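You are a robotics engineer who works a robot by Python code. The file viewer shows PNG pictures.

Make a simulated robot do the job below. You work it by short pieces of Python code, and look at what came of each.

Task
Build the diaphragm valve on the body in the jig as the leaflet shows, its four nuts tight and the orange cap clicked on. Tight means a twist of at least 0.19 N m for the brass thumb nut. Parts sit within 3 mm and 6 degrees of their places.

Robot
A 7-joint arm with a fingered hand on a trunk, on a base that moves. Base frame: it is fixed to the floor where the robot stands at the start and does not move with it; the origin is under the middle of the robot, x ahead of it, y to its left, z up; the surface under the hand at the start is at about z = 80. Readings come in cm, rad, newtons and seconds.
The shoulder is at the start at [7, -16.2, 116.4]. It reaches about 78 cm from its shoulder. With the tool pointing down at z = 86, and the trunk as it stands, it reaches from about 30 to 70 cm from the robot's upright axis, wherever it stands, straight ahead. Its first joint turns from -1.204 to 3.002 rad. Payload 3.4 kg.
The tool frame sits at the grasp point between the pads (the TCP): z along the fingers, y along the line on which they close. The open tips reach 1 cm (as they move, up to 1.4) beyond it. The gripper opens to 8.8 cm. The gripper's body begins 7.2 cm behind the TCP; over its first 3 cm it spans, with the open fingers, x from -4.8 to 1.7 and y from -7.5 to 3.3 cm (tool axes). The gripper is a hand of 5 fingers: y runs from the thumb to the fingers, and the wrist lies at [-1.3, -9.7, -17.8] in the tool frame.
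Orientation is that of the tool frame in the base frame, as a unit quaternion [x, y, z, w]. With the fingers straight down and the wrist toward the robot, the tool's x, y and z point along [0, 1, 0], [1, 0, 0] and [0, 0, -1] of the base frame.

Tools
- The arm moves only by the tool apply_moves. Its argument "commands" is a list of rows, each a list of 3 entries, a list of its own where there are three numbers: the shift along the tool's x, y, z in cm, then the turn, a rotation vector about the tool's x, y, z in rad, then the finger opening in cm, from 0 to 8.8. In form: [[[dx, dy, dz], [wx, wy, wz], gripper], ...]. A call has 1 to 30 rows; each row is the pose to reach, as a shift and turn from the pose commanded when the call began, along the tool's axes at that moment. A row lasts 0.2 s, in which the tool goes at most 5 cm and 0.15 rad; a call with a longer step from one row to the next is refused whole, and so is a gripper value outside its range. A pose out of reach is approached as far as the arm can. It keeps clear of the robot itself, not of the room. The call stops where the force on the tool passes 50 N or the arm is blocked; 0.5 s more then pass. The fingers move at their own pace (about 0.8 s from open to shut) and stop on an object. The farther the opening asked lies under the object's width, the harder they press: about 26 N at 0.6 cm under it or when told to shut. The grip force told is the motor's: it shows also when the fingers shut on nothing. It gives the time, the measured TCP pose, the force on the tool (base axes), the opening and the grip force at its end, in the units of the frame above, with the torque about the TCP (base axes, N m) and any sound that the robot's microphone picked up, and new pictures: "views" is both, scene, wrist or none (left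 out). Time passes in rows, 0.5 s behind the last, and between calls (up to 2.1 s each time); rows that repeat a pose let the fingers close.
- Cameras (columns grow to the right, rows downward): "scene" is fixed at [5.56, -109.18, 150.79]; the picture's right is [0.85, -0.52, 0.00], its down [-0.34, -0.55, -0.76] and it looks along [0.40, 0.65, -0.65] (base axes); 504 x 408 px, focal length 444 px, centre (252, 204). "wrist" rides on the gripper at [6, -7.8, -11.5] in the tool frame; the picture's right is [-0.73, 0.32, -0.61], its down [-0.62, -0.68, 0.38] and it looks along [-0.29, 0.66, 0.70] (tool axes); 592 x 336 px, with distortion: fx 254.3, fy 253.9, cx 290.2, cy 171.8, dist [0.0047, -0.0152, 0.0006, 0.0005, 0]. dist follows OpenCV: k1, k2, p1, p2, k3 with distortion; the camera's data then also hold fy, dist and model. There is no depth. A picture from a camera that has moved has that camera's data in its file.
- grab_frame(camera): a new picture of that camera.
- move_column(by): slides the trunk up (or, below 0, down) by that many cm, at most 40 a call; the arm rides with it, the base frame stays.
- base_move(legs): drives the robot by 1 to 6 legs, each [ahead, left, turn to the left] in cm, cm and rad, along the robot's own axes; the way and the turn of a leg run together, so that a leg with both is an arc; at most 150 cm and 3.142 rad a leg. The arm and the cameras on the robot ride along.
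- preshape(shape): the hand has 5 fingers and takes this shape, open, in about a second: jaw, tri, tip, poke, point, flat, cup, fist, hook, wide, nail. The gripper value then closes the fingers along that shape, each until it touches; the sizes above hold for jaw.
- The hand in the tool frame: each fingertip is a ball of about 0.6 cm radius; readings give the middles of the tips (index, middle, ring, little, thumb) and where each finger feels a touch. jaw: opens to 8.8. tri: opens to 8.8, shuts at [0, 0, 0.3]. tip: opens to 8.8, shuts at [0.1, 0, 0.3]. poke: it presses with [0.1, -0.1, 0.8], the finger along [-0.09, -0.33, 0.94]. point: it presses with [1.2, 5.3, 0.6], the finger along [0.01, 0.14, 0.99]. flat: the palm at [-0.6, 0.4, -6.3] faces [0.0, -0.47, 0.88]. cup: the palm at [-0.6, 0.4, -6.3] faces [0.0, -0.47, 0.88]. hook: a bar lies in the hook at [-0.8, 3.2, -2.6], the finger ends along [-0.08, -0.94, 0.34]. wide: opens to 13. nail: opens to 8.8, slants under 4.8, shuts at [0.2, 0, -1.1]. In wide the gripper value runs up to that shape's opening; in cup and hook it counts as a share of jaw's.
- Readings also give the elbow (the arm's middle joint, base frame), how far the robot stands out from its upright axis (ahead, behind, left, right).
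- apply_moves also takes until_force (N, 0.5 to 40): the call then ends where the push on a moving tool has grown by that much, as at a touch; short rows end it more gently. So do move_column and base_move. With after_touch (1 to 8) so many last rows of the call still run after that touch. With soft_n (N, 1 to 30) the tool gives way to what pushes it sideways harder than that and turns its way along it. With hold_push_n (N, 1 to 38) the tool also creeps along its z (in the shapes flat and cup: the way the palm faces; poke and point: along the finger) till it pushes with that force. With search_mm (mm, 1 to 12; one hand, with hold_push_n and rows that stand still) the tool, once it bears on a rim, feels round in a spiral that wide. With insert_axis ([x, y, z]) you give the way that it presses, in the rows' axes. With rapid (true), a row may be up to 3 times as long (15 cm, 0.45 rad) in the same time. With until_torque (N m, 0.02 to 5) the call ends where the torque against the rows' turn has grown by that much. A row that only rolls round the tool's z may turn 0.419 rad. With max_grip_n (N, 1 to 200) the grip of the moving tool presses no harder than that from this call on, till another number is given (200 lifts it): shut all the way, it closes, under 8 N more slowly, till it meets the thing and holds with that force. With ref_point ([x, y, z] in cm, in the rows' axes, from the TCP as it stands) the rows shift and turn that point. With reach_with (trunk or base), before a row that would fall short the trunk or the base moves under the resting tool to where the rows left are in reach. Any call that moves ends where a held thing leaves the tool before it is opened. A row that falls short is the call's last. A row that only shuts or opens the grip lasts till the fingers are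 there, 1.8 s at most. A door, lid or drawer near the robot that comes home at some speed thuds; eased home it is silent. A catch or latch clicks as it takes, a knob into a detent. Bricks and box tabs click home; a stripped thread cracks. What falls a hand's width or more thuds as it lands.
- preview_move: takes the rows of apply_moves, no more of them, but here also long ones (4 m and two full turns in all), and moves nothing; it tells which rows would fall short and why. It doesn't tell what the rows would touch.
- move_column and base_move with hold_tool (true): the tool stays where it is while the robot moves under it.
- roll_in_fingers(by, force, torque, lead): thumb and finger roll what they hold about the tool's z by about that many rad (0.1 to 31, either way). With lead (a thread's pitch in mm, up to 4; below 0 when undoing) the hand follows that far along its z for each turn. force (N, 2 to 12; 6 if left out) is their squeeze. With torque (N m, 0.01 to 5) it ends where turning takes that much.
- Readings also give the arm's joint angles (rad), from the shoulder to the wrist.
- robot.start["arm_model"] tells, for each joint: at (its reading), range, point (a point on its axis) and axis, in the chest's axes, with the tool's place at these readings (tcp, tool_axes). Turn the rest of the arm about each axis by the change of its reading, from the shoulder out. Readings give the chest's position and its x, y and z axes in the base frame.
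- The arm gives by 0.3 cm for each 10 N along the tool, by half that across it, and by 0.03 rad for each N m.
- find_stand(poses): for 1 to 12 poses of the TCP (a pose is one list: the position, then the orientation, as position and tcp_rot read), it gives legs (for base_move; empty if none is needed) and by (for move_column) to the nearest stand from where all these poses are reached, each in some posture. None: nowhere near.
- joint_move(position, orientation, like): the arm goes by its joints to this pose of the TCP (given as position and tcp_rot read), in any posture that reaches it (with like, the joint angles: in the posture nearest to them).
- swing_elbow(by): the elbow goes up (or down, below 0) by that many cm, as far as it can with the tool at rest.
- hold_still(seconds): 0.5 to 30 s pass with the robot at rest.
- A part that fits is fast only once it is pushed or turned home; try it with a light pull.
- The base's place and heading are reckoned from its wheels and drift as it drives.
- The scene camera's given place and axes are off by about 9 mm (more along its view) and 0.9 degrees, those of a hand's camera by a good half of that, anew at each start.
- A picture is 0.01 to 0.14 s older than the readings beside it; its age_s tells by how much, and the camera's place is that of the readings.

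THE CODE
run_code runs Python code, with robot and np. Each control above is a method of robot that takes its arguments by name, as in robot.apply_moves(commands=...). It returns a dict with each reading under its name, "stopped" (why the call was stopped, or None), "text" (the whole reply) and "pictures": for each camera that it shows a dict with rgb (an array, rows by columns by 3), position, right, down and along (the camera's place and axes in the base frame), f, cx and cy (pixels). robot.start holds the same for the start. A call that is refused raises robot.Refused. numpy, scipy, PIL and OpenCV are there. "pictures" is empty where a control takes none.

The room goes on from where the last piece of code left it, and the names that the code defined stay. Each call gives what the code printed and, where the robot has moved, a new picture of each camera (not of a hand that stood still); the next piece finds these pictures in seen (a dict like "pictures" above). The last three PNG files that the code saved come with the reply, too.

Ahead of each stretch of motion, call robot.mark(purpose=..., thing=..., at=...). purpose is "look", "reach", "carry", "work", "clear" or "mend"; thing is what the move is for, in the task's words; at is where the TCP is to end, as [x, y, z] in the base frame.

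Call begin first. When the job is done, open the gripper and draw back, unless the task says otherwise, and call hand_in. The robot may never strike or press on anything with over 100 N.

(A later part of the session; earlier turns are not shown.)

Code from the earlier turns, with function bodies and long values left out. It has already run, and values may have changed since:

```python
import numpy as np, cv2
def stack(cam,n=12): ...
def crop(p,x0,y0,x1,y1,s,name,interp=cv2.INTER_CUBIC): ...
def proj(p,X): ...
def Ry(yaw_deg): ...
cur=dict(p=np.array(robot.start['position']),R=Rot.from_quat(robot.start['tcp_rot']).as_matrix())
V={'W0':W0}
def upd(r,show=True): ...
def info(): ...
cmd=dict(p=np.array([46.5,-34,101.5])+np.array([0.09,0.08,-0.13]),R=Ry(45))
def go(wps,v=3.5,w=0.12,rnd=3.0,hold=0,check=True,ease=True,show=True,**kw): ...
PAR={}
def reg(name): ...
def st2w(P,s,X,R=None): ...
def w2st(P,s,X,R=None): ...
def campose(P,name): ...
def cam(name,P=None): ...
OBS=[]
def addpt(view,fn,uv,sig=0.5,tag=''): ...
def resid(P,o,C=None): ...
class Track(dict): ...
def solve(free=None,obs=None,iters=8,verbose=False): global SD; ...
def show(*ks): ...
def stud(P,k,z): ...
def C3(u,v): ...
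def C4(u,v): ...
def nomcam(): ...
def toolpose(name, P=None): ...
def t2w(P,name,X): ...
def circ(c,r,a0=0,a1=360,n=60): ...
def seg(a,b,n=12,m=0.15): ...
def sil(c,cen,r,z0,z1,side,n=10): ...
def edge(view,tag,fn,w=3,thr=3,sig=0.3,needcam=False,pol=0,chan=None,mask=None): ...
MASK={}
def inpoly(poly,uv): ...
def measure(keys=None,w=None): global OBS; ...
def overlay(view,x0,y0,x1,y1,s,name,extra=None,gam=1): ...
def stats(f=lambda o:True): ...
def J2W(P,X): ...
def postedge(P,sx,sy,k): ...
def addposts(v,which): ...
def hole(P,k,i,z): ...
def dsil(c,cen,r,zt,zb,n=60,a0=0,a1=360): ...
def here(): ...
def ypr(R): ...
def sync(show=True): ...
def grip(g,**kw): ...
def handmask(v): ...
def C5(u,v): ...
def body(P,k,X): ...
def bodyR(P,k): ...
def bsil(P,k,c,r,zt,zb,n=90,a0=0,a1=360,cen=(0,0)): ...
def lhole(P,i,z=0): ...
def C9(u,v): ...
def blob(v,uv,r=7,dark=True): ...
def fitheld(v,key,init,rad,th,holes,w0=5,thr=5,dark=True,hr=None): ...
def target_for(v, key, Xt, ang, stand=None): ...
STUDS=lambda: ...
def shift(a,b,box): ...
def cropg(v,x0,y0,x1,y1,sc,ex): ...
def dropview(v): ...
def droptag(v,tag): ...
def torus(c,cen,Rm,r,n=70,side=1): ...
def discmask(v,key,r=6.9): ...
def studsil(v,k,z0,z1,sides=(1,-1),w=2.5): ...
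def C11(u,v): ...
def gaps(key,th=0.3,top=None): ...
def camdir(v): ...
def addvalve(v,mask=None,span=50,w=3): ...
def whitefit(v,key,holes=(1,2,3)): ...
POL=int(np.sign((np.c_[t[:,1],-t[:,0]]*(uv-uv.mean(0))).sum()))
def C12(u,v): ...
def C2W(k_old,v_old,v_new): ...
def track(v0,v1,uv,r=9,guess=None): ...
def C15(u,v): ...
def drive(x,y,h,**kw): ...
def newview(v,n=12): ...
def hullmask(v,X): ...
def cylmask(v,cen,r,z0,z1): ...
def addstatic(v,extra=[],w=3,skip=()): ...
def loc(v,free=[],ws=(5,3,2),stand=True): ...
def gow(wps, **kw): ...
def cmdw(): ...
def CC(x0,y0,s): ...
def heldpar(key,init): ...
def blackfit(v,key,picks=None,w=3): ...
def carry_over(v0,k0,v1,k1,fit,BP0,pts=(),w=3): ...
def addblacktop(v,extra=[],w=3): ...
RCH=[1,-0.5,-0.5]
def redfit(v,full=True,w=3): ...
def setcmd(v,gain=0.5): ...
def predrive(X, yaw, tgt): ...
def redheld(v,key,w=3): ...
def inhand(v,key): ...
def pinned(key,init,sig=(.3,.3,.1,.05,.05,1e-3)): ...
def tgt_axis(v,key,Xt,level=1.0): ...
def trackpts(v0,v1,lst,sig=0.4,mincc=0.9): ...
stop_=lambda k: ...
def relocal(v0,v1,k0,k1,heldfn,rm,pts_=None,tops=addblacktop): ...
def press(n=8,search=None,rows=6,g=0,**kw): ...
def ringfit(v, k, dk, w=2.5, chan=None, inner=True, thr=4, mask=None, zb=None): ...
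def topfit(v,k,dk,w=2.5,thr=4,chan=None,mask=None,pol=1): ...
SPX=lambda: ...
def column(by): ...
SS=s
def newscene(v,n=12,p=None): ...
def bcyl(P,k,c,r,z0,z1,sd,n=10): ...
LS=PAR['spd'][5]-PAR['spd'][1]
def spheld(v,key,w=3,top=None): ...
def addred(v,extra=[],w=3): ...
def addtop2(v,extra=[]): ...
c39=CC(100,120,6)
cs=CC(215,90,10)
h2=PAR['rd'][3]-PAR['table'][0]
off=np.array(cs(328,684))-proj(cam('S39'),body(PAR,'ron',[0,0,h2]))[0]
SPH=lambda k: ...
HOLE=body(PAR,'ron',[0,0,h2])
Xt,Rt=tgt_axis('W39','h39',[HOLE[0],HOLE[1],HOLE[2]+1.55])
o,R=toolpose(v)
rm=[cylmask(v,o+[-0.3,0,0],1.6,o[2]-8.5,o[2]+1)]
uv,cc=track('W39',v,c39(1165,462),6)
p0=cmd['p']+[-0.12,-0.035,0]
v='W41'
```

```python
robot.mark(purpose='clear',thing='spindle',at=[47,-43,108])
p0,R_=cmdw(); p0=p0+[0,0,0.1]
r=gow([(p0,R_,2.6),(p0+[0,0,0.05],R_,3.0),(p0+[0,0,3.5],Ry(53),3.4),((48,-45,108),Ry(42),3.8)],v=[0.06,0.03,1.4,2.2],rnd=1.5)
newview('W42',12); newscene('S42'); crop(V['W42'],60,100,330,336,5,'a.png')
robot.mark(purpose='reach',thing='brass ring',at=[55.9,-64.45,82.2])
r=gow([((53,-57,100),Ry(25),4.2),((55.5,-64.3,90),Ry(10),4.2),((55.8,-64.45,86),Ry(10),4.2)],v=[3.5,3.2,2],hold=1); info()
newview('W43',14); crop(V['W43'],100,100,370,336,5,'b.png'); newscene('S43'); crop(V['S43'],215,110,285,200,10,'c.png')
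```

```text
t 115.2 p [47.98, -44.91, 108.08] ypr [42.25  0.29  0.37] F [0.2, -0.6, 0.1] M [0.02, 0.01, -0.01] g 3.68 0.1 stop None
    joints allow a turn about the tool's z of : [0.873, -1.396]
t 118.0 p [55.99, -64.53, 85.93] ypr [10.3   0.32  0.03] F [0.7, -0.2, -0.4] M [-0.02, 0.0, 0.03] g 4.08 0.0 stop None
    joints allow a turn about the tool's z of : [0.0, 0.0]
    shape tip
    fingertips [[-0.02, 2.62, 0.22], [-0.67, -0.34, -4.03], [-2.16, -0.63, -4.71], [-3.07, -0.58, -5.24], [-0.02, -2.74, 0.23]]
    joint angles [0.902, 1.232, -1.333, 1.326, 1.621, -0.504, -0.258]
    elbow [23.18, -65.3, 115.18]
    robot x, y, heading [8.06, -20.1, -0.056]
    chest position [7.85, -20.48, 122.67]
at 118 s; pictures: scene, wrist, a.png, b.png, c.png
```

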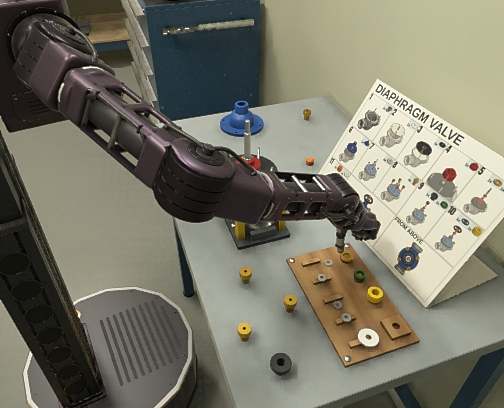

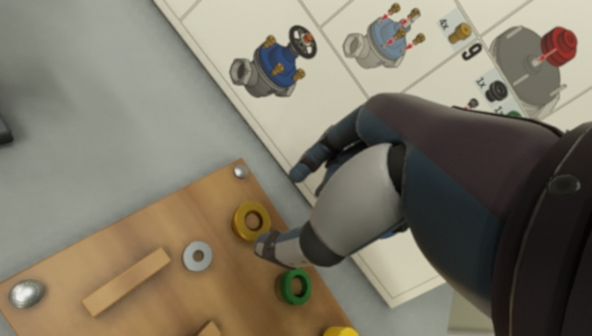

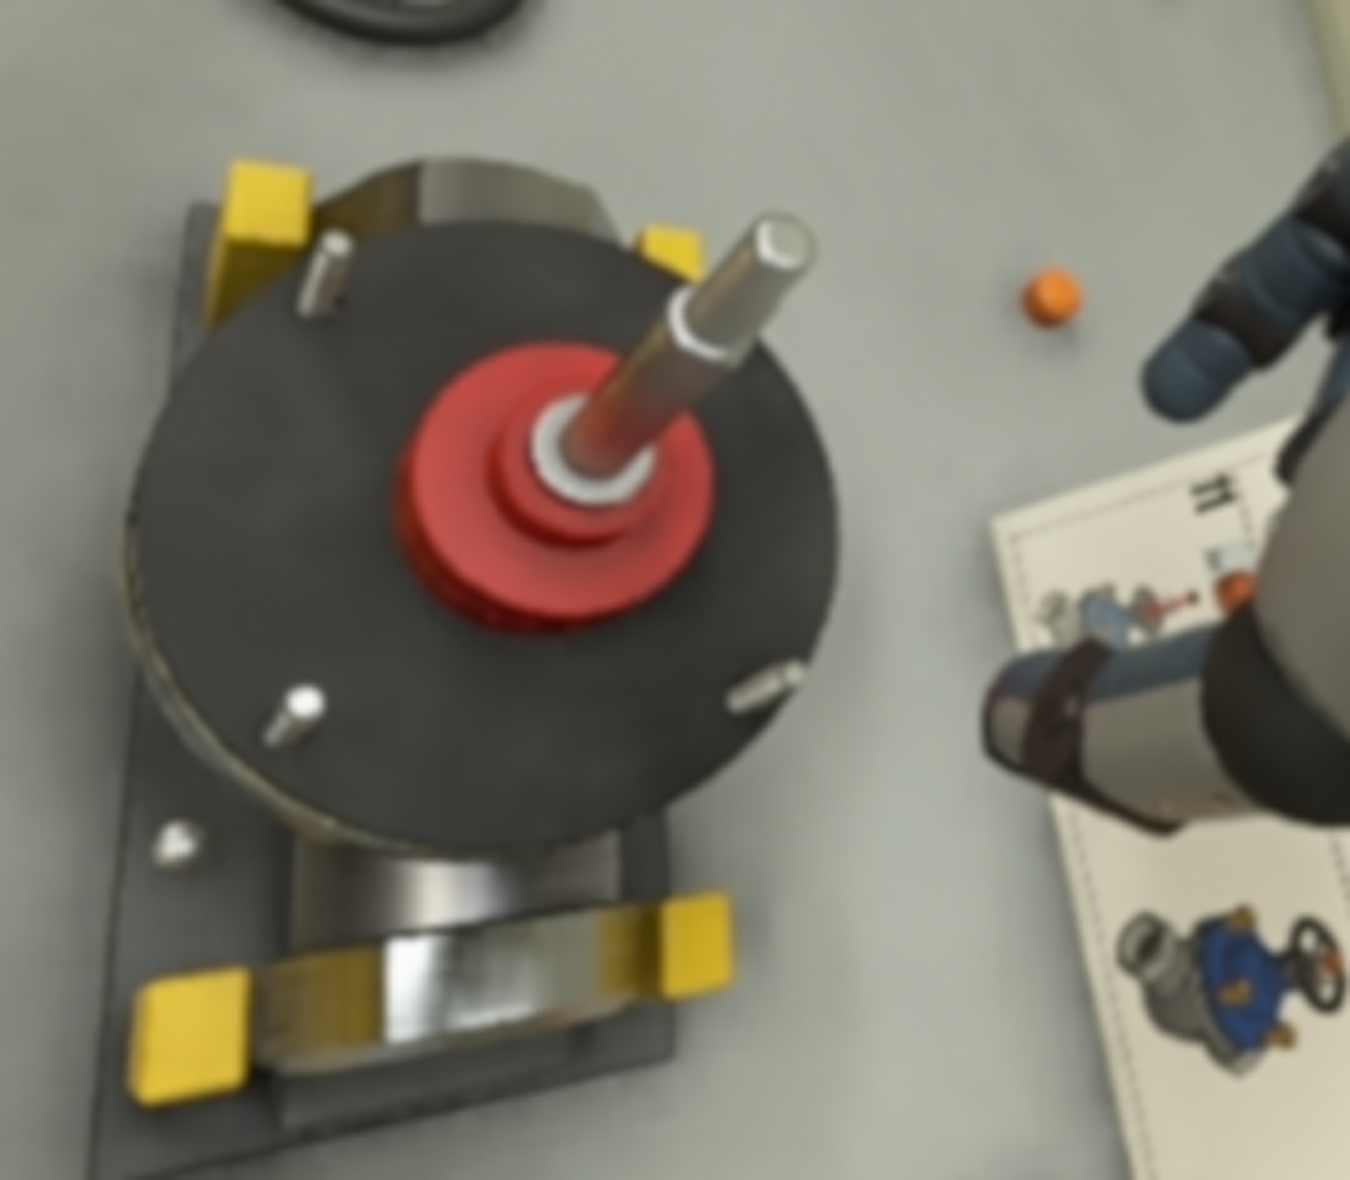

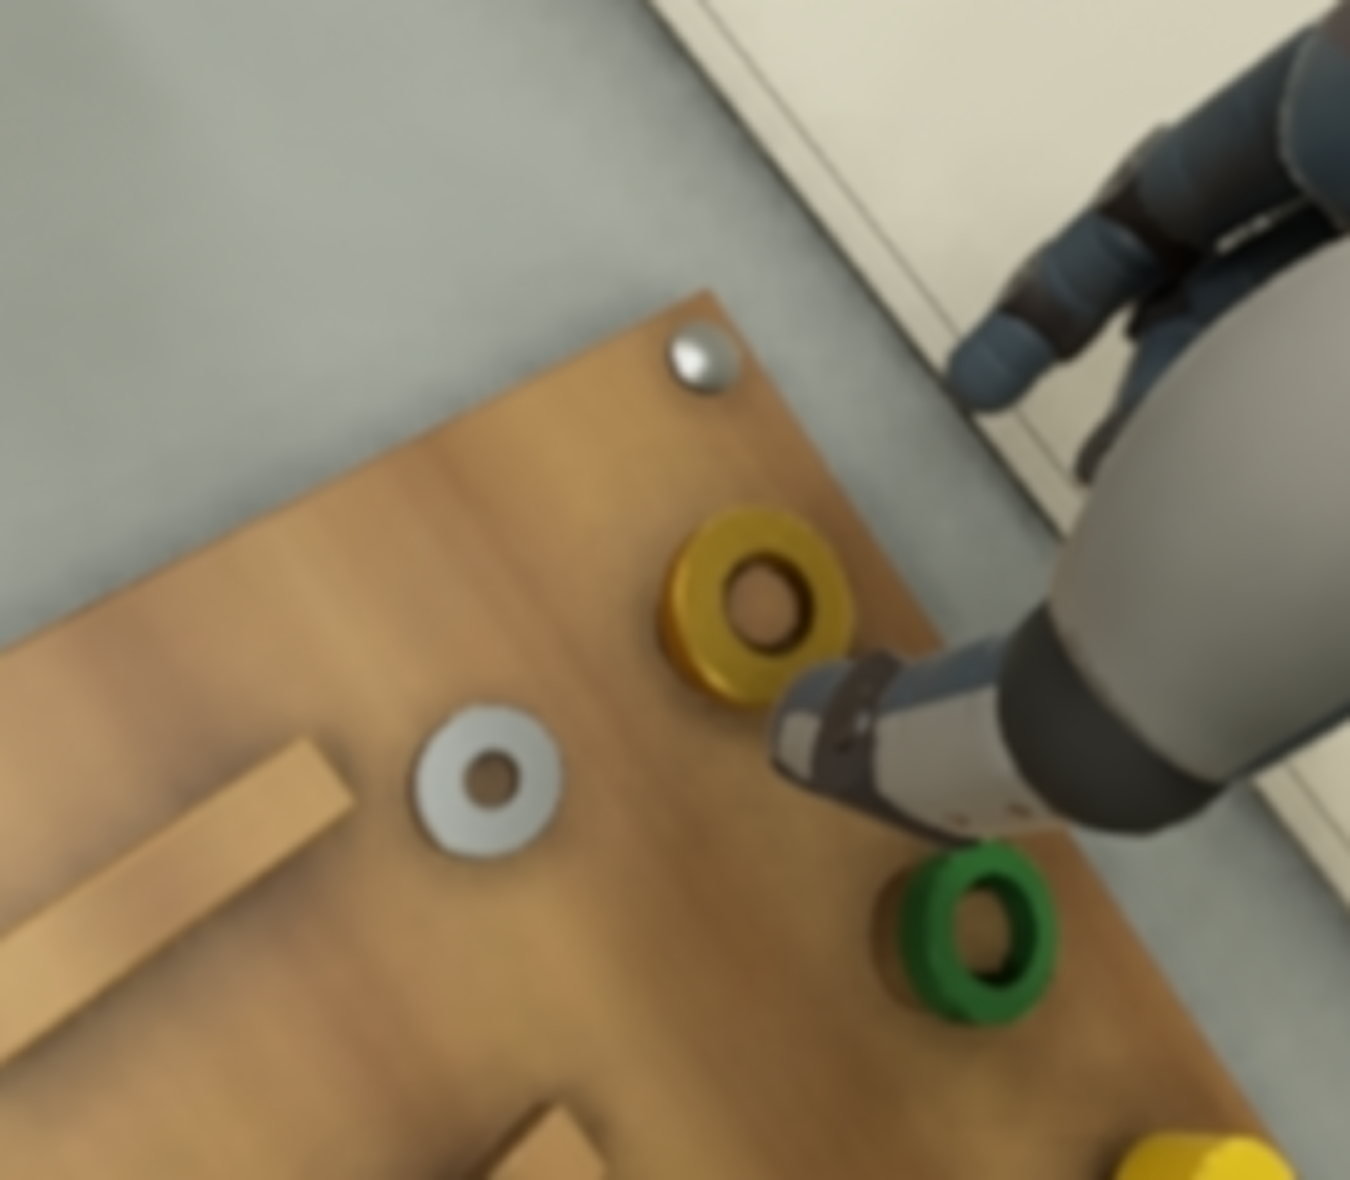

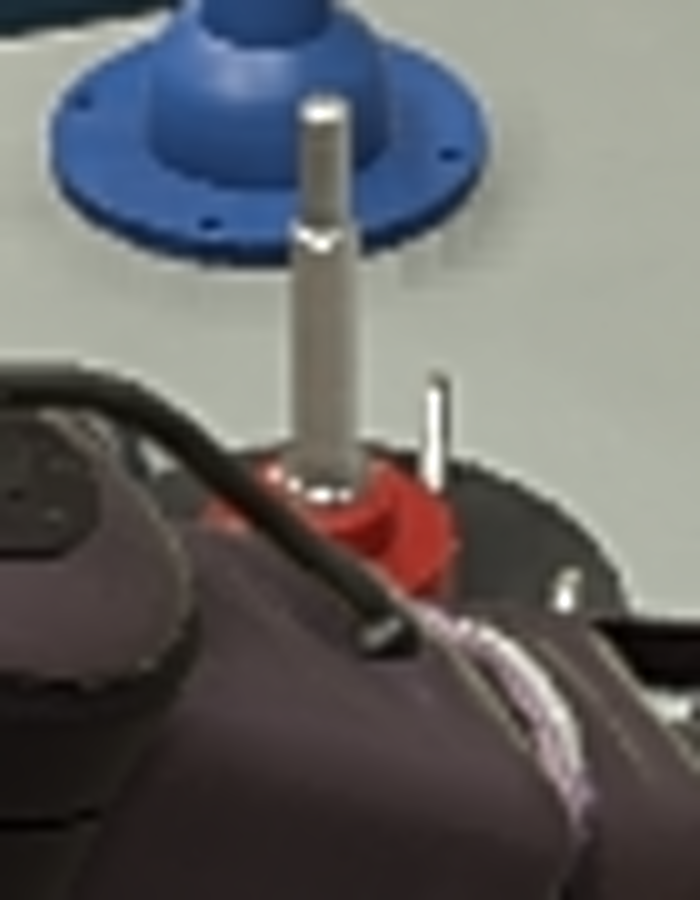

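```python
v='W42'; c42=CC(60,100,5); rm=[cylmask(v,PAR['valve'],1.2,95.6,105.2)]
addstatic(v,rm); addtop2(v,rm)
for k,uv in (('D',(306,703)),('A',(336,246)),('C',(793,671))): addpt(v,stop_(k),c42(*uv),0.4,'man')
addpt(v,'screw2',c42(179,845),0.7); addpt(v,'orange',c42(1054,294),0.6); loc(v,ws=(3,2),stand=False)
pinned('son',[46.48,-39.58,95.9,0,0,0],(.1,.1,.15,.02,.02,1e-3))
def addspindle(v,top=None,mask=None,collar=True,z0=2.5):
    a=camdir(v)
    if collar: edge(v,'son_c',lambda P:body(P,'son',circ([0,0,0],P['spd'][0],a-120,a+120,30)),w=2.5,thr=5,chan=[-1,0.5,0.5],pol=-POL,mask=mask)
    for sd in (1,-1):
        edge(v,'son_s%d'%sd,(lambda P,c,sd=sd:bcyl(P,'son',c,0.7,z0,5.6,sd,10)),needcam=True,w=2,thr=4,mask=mask)
        edge(v,'son_t%d'%sd,(lambda P,c,sd=sd:bcyl(P,'son',c,0.5,6.8,8.7,sd,8)),needcam=True,w=2,thr=3,mask=mask)
    if top is not None: addpt(v,lambda P:body(P,'son',[0,0,LS]),top,0.3,'man')
addspindle(v,c42(784,241)); addpt('S43',lambda P:body(P,'son',[0,0,LS]),CC(215,110,10)(323,106)-off,0.3,'man'); addpt('S43',lambda P:body(P,'son',[0,0,-0.1]),CC(215,110,10)(323,475)-off,0.4,'man')
for w in (3,2): measure(lambda k:k[0]==v,w=w); solve(free=['son'])
show('son'); print('top',body(PAR,'son',[0,0,LS]))
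v='W43'; c43=CC(100,100,5)
topfit(v,'w1','wad',chan=[0,0,1]); topfit(v,'brass','brassd',chan=[0.5,0.5,-1]); topfit(v,'green','greend',chan=[-1,1,0]); addpt(v,'bscrew',c43(703,358),0.6); edge(v,'leaf_b',lambda P:seg(P['lBL'],P['lBR'],60,0.02),w=3,thr=5)
fr=['v_W43','brass','green','w1','bscrew','brassd','wad','greend']
for w in (4,2,2): measure(lambda k:k[0]==v,w=w); solve(free=fr)
show(*fr); print(toolpose(v)[0],cmdw()[0])
overlay(v,170,180,330,320,9,'a.png',[circ([*PAR['brass'][:2],z],1.39,0,359) for z in (81.27,81.65)])
r=upd(robot.preshape(shape='tri')); cur['g']=r['grip_width']
```

```text
fit: n 332 median|r| 0.151
fit: n 331 median|r| 0.144
v_W42 [-0.1102 -0.1163 -0.0665  0.0013 -0.0049  0.001 ] +- [0.016 0.017 0.014 0.001 0.    0.   ]
fit: n 70 median|r| 0.117
fit: n 68 median|r| 0.128
son [ 46.512 -39.582  95.809   0.014  -0.017  -0.   ] +- [0.02  0.017 0.06  0.003 0.003 0.001]
top [ 46.35431002 -39.71344283 104.9595995 ]
fit: n 927 median|r| 0.13
fit: n 906 median|r| 0.124
fit: n 910 median|r| 0.124
v_W43 [-0.0445  0.0169 -0.0043 -0.0009 -0.0032 -0.0009] +- [0.019 0.027 0.028 0.001 0.001 0.001]
brass [ 55.834 -64.456  82.302] +- [0.015 0.005 0.03 ]
green [ 54.672 -69.848  82.51 ] +- [0.006 0.003 0.017]
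w1 [ 51.999 -63.345  81.322] +- [0.01  0.005 0.036]
bscrew [ 58.758 -61.48   81.112] +- [0.066 0.027 0.106]
brassd [1.373 0.716] +- [0.005 0.004]
wad [0.876 0.329] +- [0.001 0.002]
greend [1.174 0.682] +- [0.002 0.003]
[ 55.94139466 -64.43928734  86.04501428] [ 55.8  -64.45  86.  ]
t 118.9 p [56.05, -64.49, 86.05] ypr [10.3   0.32  0.03] F [-0.6, 0.2, 0.0] M [0.02, 0.03, -0.02] g 8.12 0.1 stop None
at 119 s; pictures: scene, wrist, a.png
```

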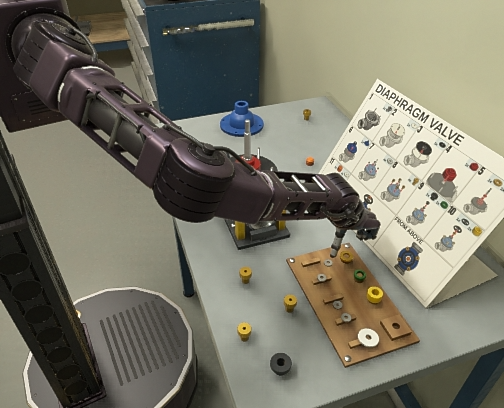

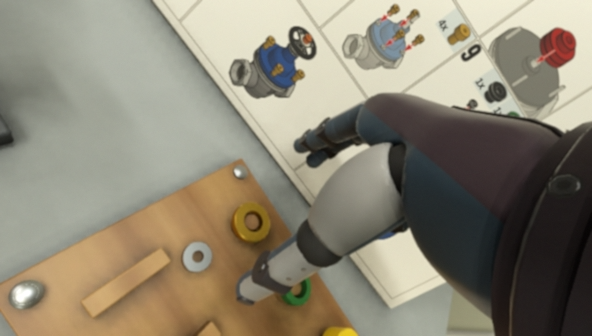

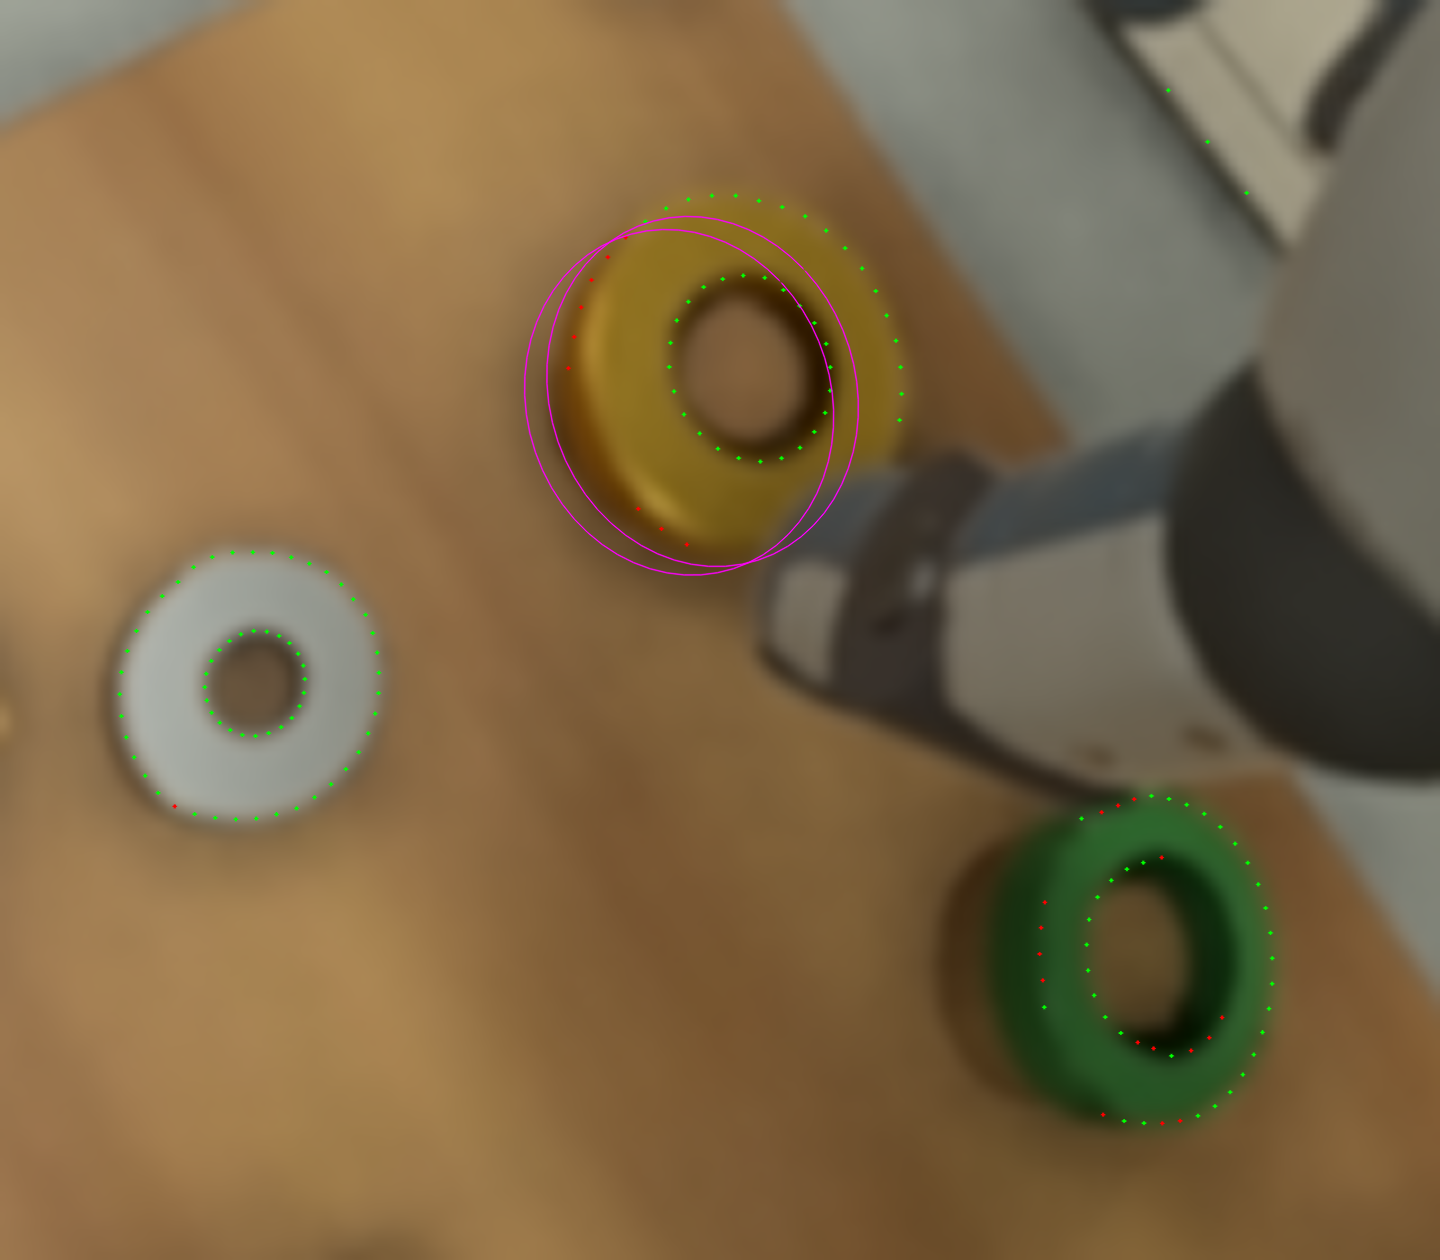

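```python
setcmd('W43'); X=np.array([*PAR['brass'][:2],82.25])+Ry(10)@[0,0.1,0]
r=gow([(X+[0,0,2],Ry(10),4.4),(X,Ry(10),4.0)],v=[0.55,0.7],rnd=1.5)
v='W44'; newview(v,8); topfit(v,'w1','wad',chan=[0,0,1]); topfit(v,'brass','brassd',chan=[0.5,0.5,-1]); edge(v,'leaf_b',lambda P:seg(P['lBL'],P['lBR'],60,0.02),w=3,thr=5)
trackpts('W43',v,[('bscrew',7)]); loc(v,ws=(4,2),stand=False); o,R=toolpose(v); d=R.T@(PAR['brass']-o); print('ring top in tool',d.round(2)); stats(lambda o:o['view']==v); info()
overlay(v,200,150,360,290,9,'a.png')
```

```text
t 120.9 p [55.9, -64.37, 82.19] ypr [10.23  0.23  0.1 ] F [-0.1, -0.9, -0.3] M [0.02, -0.04, 0.0] g 3.85 0.0 stop None
    joints allow a turn about the tool's z of : [0.0, 0.0]
fit: n 136 median|r| 0.22
fit: n 140 median|r| 0.219
v_W44 [ 0.0102  0.0576 -0.0987  0.001  -0.0052 -0.0008] +- [0.01  0.019 0.025 0.001 0.001 0.001]
ring top in tool [-0.15 -0.05 -0.07]
  W44 w1_o 40 med -0.01 mad 0.28
  W44 w1_i 24 med 0.26 mad 0.20
  W44 brass_o 21 med 0.74 mad 0.43
  W44 brass_i 24 med -0.03 mad 0.17
  W44 leaf_b 29 med 0.09 mad 0.04
    shape tri
    fingertips [[0.68, 2.5, 0.33], [-0.67, 2.42, 0.31], [-2.16, -0.63, -4.71], [-3.1, -0.71, -5.16], [-0.05, -2.53, 0.17]]
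    joint angles [0.824, 1.162, -1.321, 1.227, 1.682, -0.436, -0.356]
    elbow [24.14, -64.58, 113.07]
    robot x, y, heading [8.06, -20.1, -0.055]
    chest position [7.84, -20.47, 122.67]
at 121 s; pictures: scene, wrist, a.png
```

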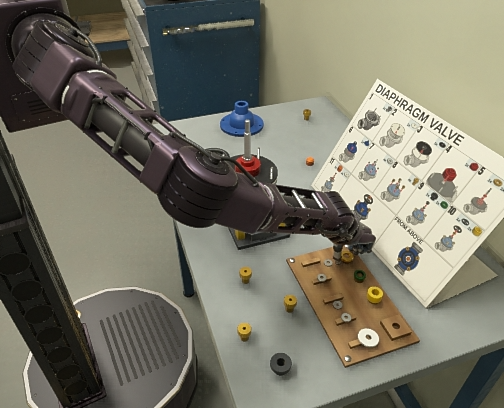

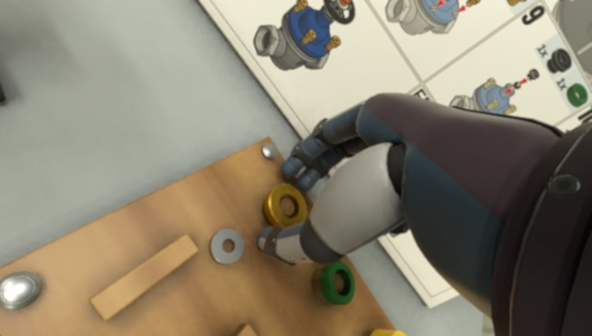

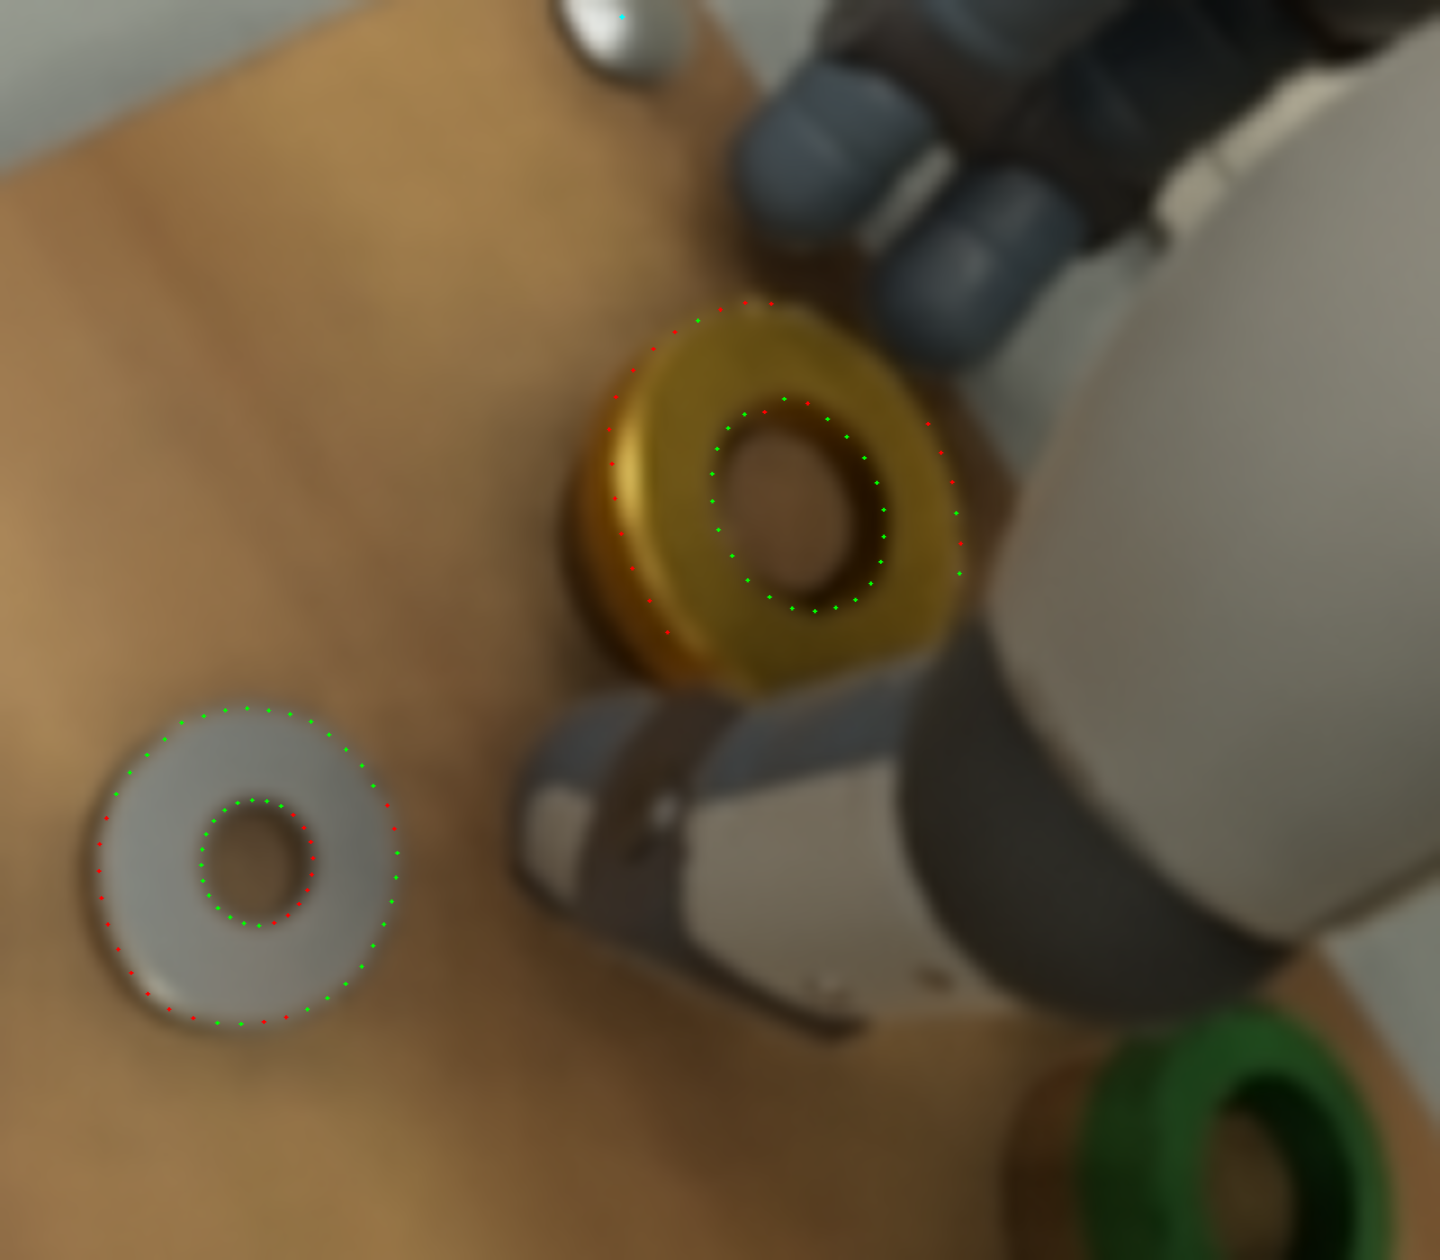

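```python
r=grip(0,max_grip_n=7); info()
ok=cur['r'].get('touch') is not None and cur['r']['grip_width']>1.5
newview('W45',6); crop(V['W45'],200,150,360,290,7,'a.png')
if ok:
    robot.mark(purpose='carry',thing='brass ring',at=[46.45,-39.65,100.5])
    p0,R_=cmdw()
    r=gow([(p0+[0,0,3],R_,0),((54,-60,97),Ry(20),0),((50,-49,107.5),Ry(42),0),((46.5,-39.7,107.0),Ry(55),0)],v=[1.2,3.2,3.2,2.3],hold=2); info()
    newview('W46',14); newscene('S46'); crop(V['W46'],130,130,350,336,6,'b.png'); crop(V['S46'],220,90,290,170,10,'c.png')
```

```text
t 122.2 p [55.89, -64.37, 82.19] ypr [10.23  0.4   0.12] F [-0.2, 0.5, 0.1] M [0.05, -0.02, 0.03] g 2.3 4.9 stop None
    mean force : [0.25, 0.05, -0.03]
    touch : [[0.42, 1.11, 0.31], [-0.78, 1.35, 0.31], None, None, [-0.09, -1.27, 0.23]]
    joints allow a turn about the tool's z of : [0.0, 0.0]
    shape tri
    fingertips [[0.71, 1.45, 0.29], [-0.72, 1.74, 0.34], [-2.17, -0.54, -4.83], [-3.1, -0.72, -5.29], [-0.01, -1.7, 0.21]]
    joint angles [0.826, 1.162, -1.321, 1.227, 1.682, -0.436, -0.354]
    elbow [24.14, -64.58, 113.07]
    robot x, y, heading [8.06, -20.1, -0.056]
    chest position [7.84, -20.48, 122.67]
t 126.8 p [46.5, -39.68, 107.04] ypr [55.2   0.18  0.18] F [0.7, 0.7, -0.2] M [0.0, -0.01, 0.0] g 2.02 7.4 stop None
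    mean force : [-0.14, 0.19, -0.58]
    touch : [[0.43, 0.98, 0.29], [-0.74, 1.29, 0.28], None, None, [-0.08, -1.24, 0.19]]
    joints allow a turn about the tool's z of : [0.873, -1.745]
    shape tri
    fingertips [[0.72, 1.34, 0.34], [-0.79, 1.74, 0.28], [-2.02, -0.37, -5.53], [-3.08, -0.34, -5.93], [-0.15, -1.73, 0.17]]
    joint angles [1.326, 1.297, -1.196, 2.238, 1.663, -1.082, -0.093]
    elbow [23.25, -66.14, 120.84]
    robot x, y, heading [8.06, -20.1, -0.055]
    chest position [7.97, -20.42, 122.45]
at 127 s; pictures: scene, wrist, a.png, b.png, c.png
```

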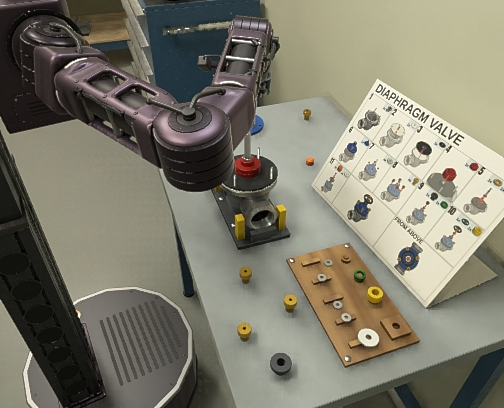

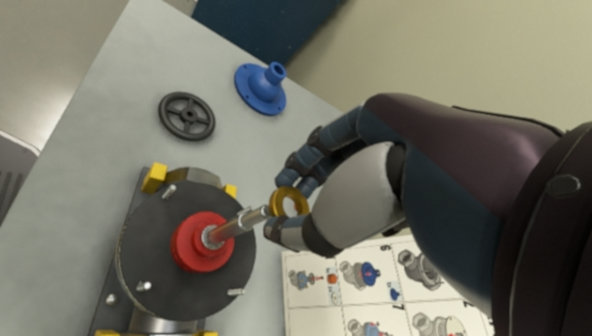

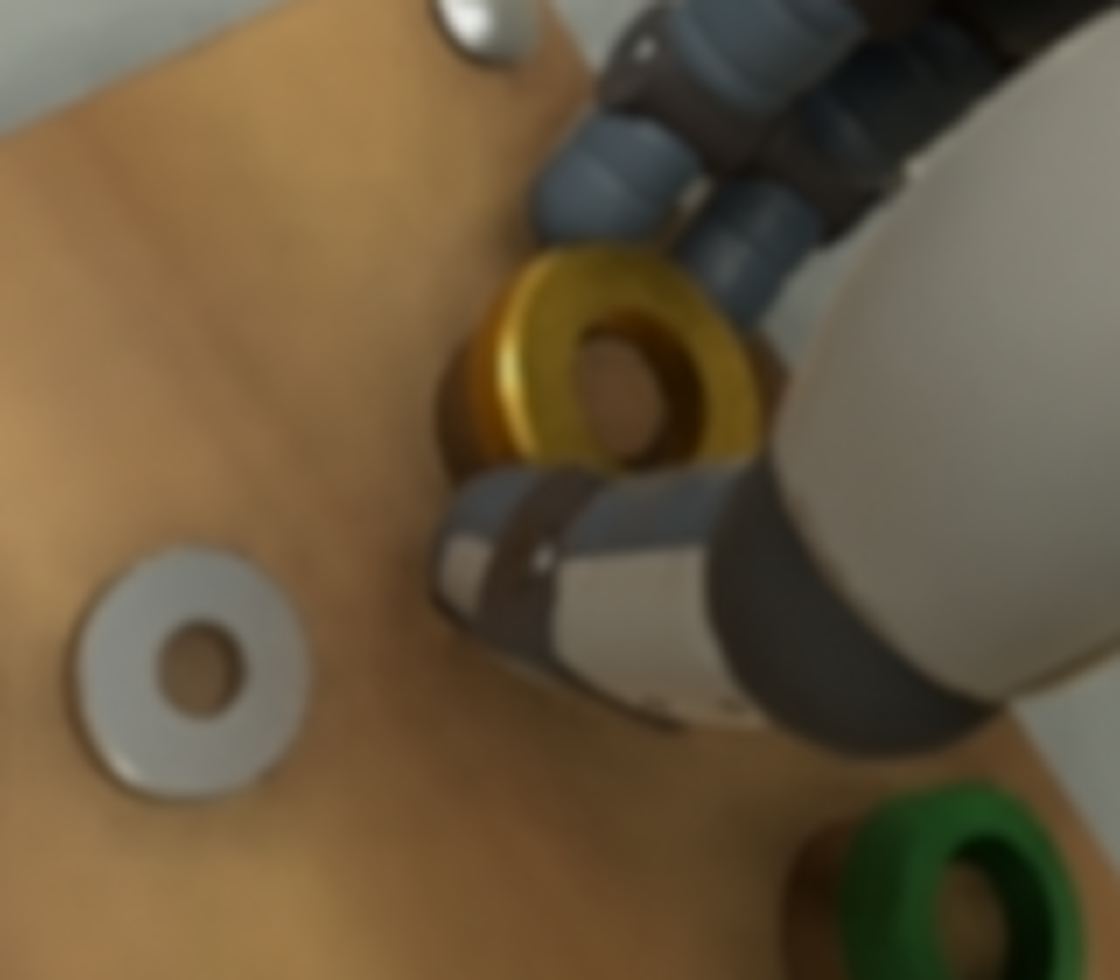

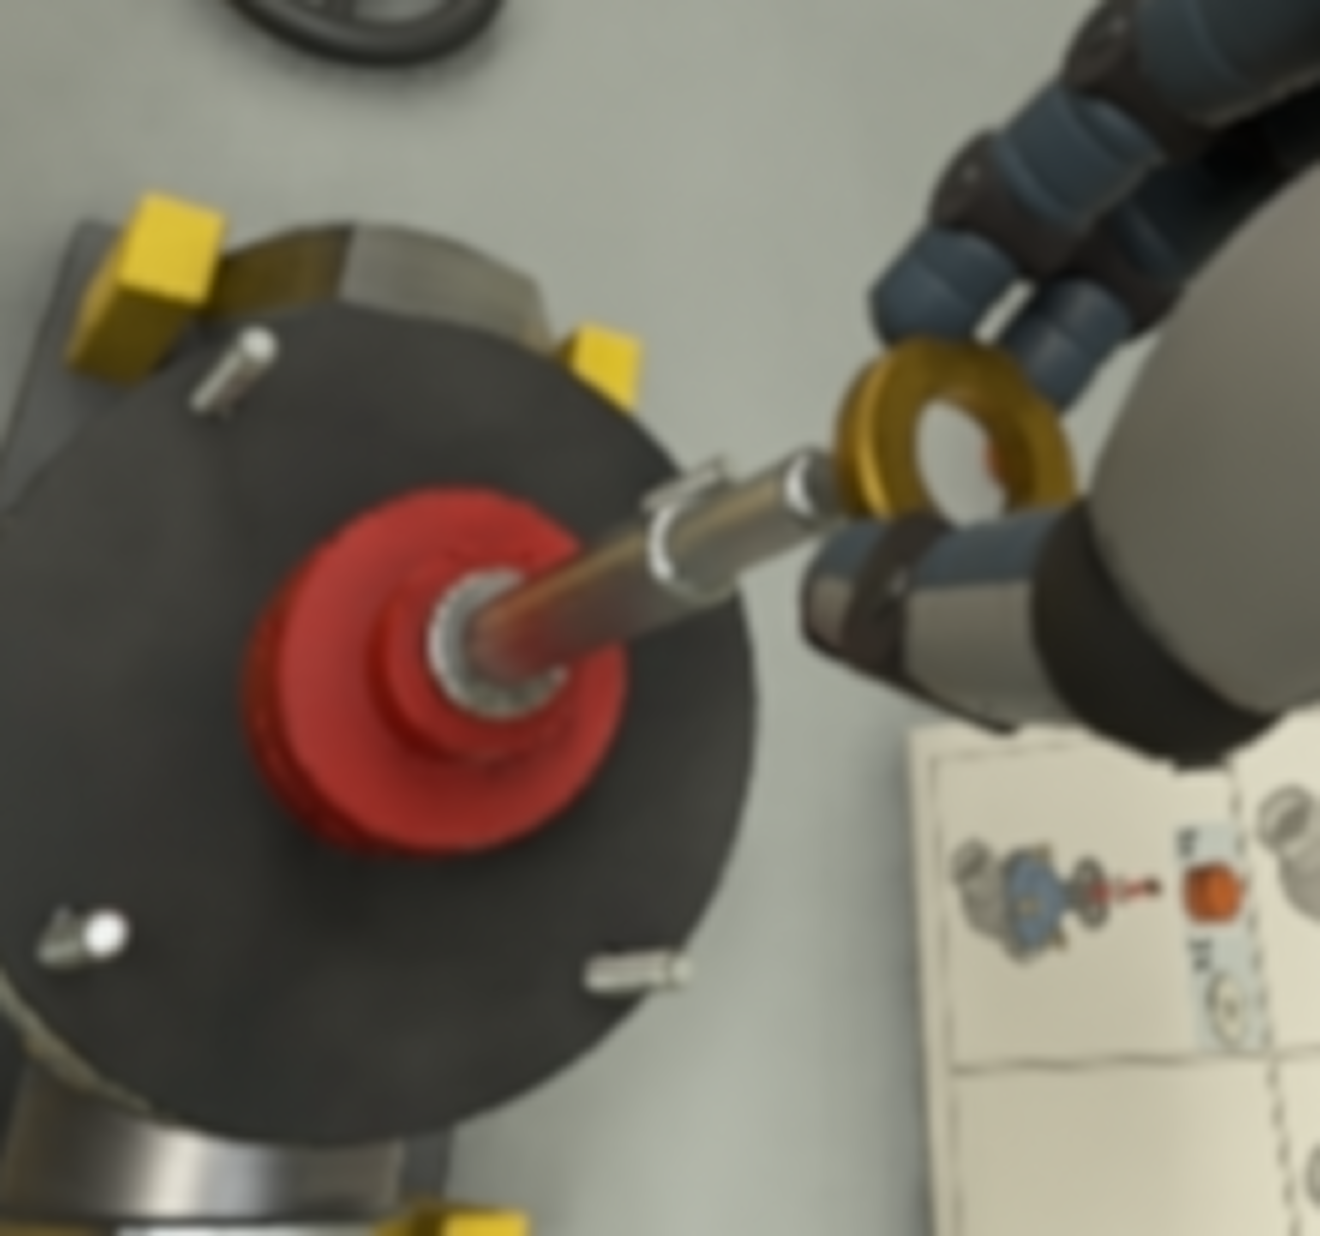

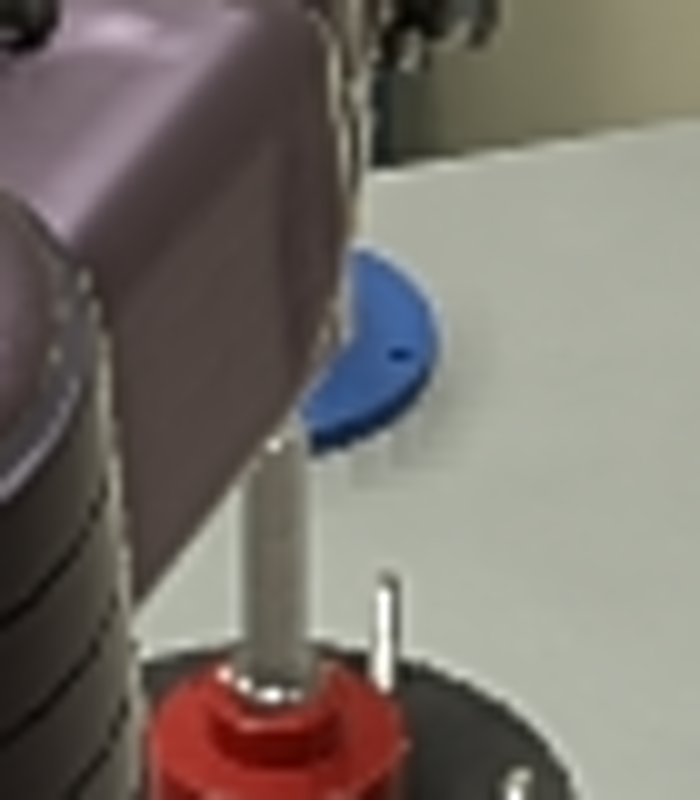

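```python
def circle3(P):
    P=np.array(P)[:,:2]; A=np.c_[2*P,np.ones(len(P))]; s=np.linalg.lstsq(A,(P**2).sum(1),rcond=None)[0]; return s[:2],np.sqrt(s[2]+s[:2]@s[:2])
T=[t for t in cur['r']['touch'] if t]; print('touch circle',circle3(T))
v='W46'; c46=CC(130,130,6); rm=[cylmask(v,PAR['valve'],1.2,95.6,108)]
o,R=toolpose(v); ringm=[hullmask(v,np.r_[circ(o+R@[-0.4,0,-0.1],1.5),circ(o+R@[-0.4,0,0.55],1.5)])]
addstatic(v,rm); addtop2(v,rm); trackpts('W39',v,[('screw2',6),(stop_('A'),4),(stop_('D'),5),(stop_('C'),4)]); addspindle(v,None,ringm)
addpt(v,lambda P:body(P,'son',[0,0,LS]),c46(824,483),0.5,'man')
fr=['v_W46','son']
for w in (3,2): measure(lambda k:k[0]==v,w=w); solve(free=fr)
show(*fr); TOP=body(PAR,'son',[0,0,LS]); print('top',TOP)
o,R=toolpose(v); pinned('h46',[*(o+R@[-0.4,0,0.0]),0,0,0],(.15,.15,.12,.15,.15,1e-3))
def ringheld(v,key,ro,ri,th,chan,w=2.5,thr=5):
    a=camdir(v)
    edge(v,'held_o',lambda P,c:bsil(P,key,c,ro,-0.05,-th+0.05,n=50),needcam=True,w=w,thr=thr,chan=chan,pol=-POL)
    edge(v,'held_in',lambda P:body(P,key,circ([0,0,0],ri,a-75,a+75,12)),w=w,thr=thr,chan=chan,pol=POL)
    edge(v,'held_if',lambda P:body(P,key,circ([0,0,-th],ri,a+180-50,a+180+50,12)),w=w,thr=thr,chan=chan,pol=POL)
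MASK[v]=[np.array([c46(790,530),c46(1100,505),c46(1100,700),c46(790,680)])]
ringheld(v,'h46',1.4,0.73,0.5,[0.5,0.5,-1])
for w in (3,2): measure(lambda k:k[0]==v and k[1].startswith('held'),w=w); solve(free=['h46'])
show('h46'); print(inhand(v,'h46'),o,cmdw()[0])
RH=lambda k,ro,ri,th:[body(PAR,k,circ([0,0,z],r,0,359)) for r in (ro,ri) for z in (0,-th)]
overlay(v,190,165,320,265,11,'a.png',RH('h46',1.4,0.73,0.5)+SPH('son')[:3])
```

```text
touch circle (array([-0.45200599,  0.01404192]), np.float64(1.3080556496690594))
fit: n 414 median|r| 0.131
fit: n 420 median|r| 0.149
v_W46 [-0.0373 -0.101  -0.09    0.0016 -0.0015 -0.0002] +- [0.014 0.017 0.015 0.001 0.    0.001]
son [ 46.552 -39.545  95.648   0.006  -0.008   0.   ] +- [0.015 0.011 0.043 0.002 0.003 0.001]
top [ 46.47548966 -39.60074971 104.79963529]
fit: n 45 median|r| 0.492
fit: n 43 median|r| 0.523
h46 [ 46.871 -39.965 106.877  -0.01    0.002  -0.   ] +- [0.072 0.041 0.091 0.021 0.013 0.001]
(array([-0.51,  0.13,  0.06]), array([-0.59,  0.11])) [ 46.37832177 -39.77540155 106.93503951] [ 46.5 -39.7 107. ]
at 127 s; pictures: a.png
```

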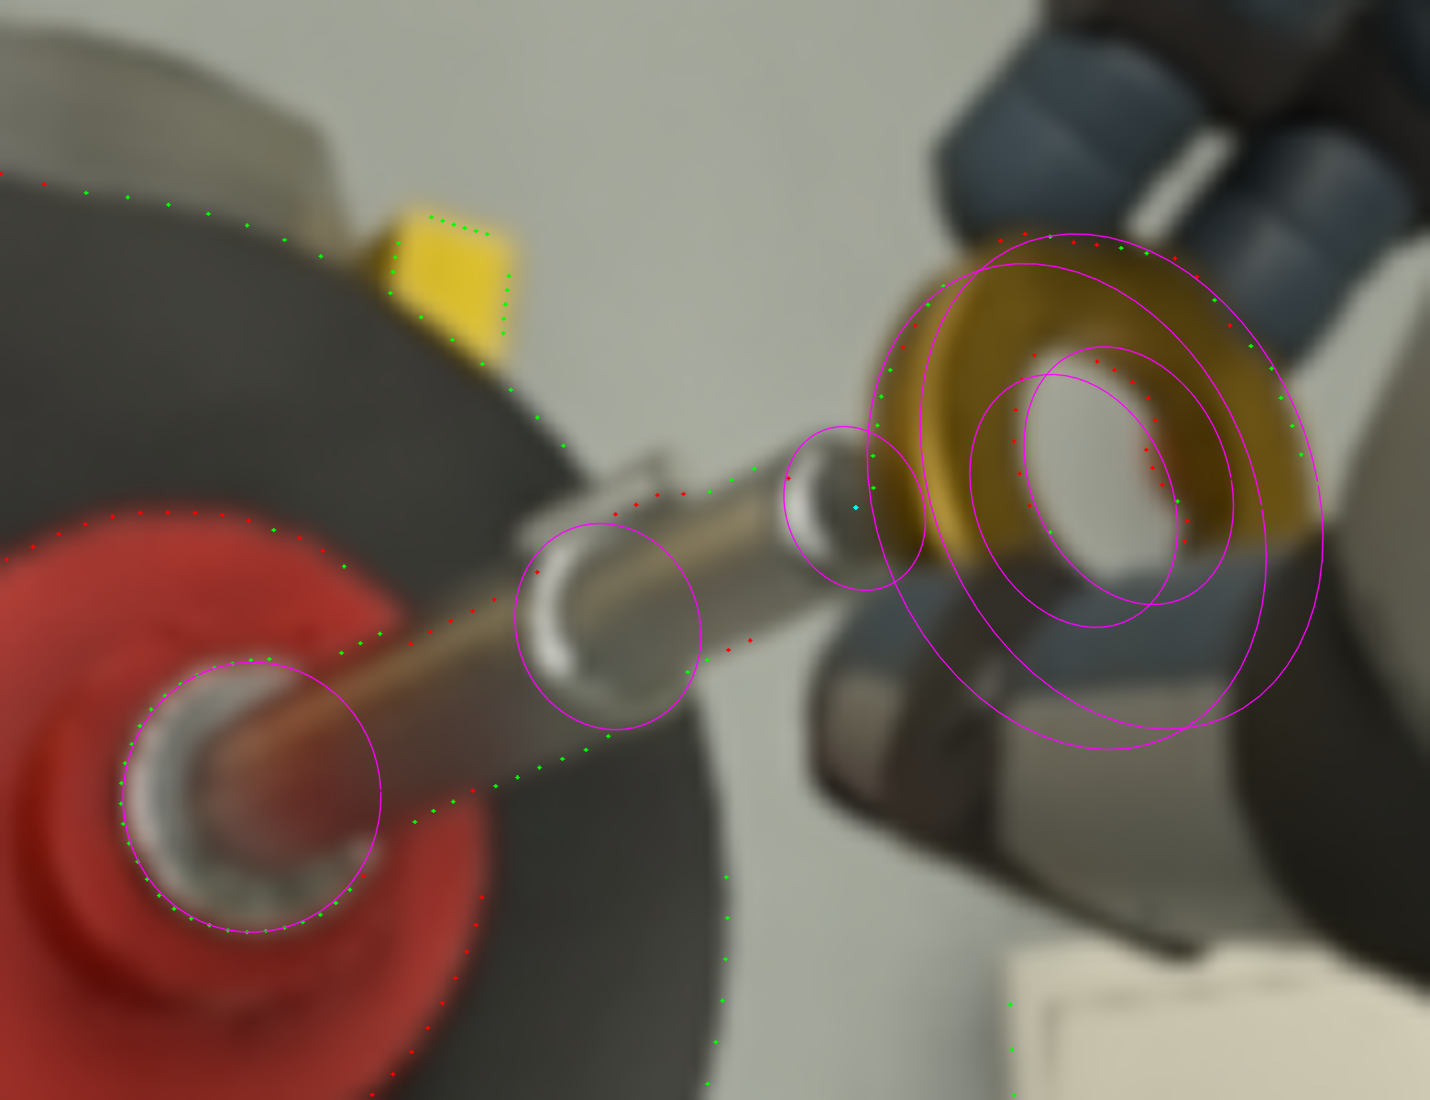

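```python
setcmd('W46'); R_=Ry(55); d=R_@[-0.42,0.05,0]; P0=np.array([46.48,-39.6,0])-d
Z=lambda z:P0+[0,0,z]
r=gow([(Z(106.0),R_,0),(Z(104.2),R_,0),(Z(102.8),R_,0)],v=[0.4,0.35,0.5],rnd=1.2,until_force=2.5); info()
v='W47'; newview(v,8); crop(V[v],190,150,340,280,9,'a.png')
```

```text
t 129.6 p [46.1, -39.47, 102.71] ypr [55.2   0.18  0.18] F [-0.5, 0.5, 0.3] M [-0.02, 0.02, 0.03] g 2.16 7.0 stop None
    touch : [[0.45, 1.02, 0.24], [-0.64, 1.35, 0.27], None, None, [-0.07, -1.26, 0.19]]
    joints allow a turn about the tool's z of : [0.698, -2.094]
    shape tri
    fingertips [[0.64, 1.26, 0.31], [-0.7, 1.63, 0.37], [-2.02, -0.37, -5.53], [-3.08, -0.34, -5.93], [0.0, -1.69, 0.22]]
    joint angles [1.223, 1.3, -1.248, 2.258, 1.548, -0.979, -0.089]
    elbow [23.09, -66.29, 119.6]
    robot x, y, heading [8.06, -20.1, -0.055]
    chest position [7.97, -20.42, 122.45]
at 130 s; pictures: scene, wrist, a.png
```

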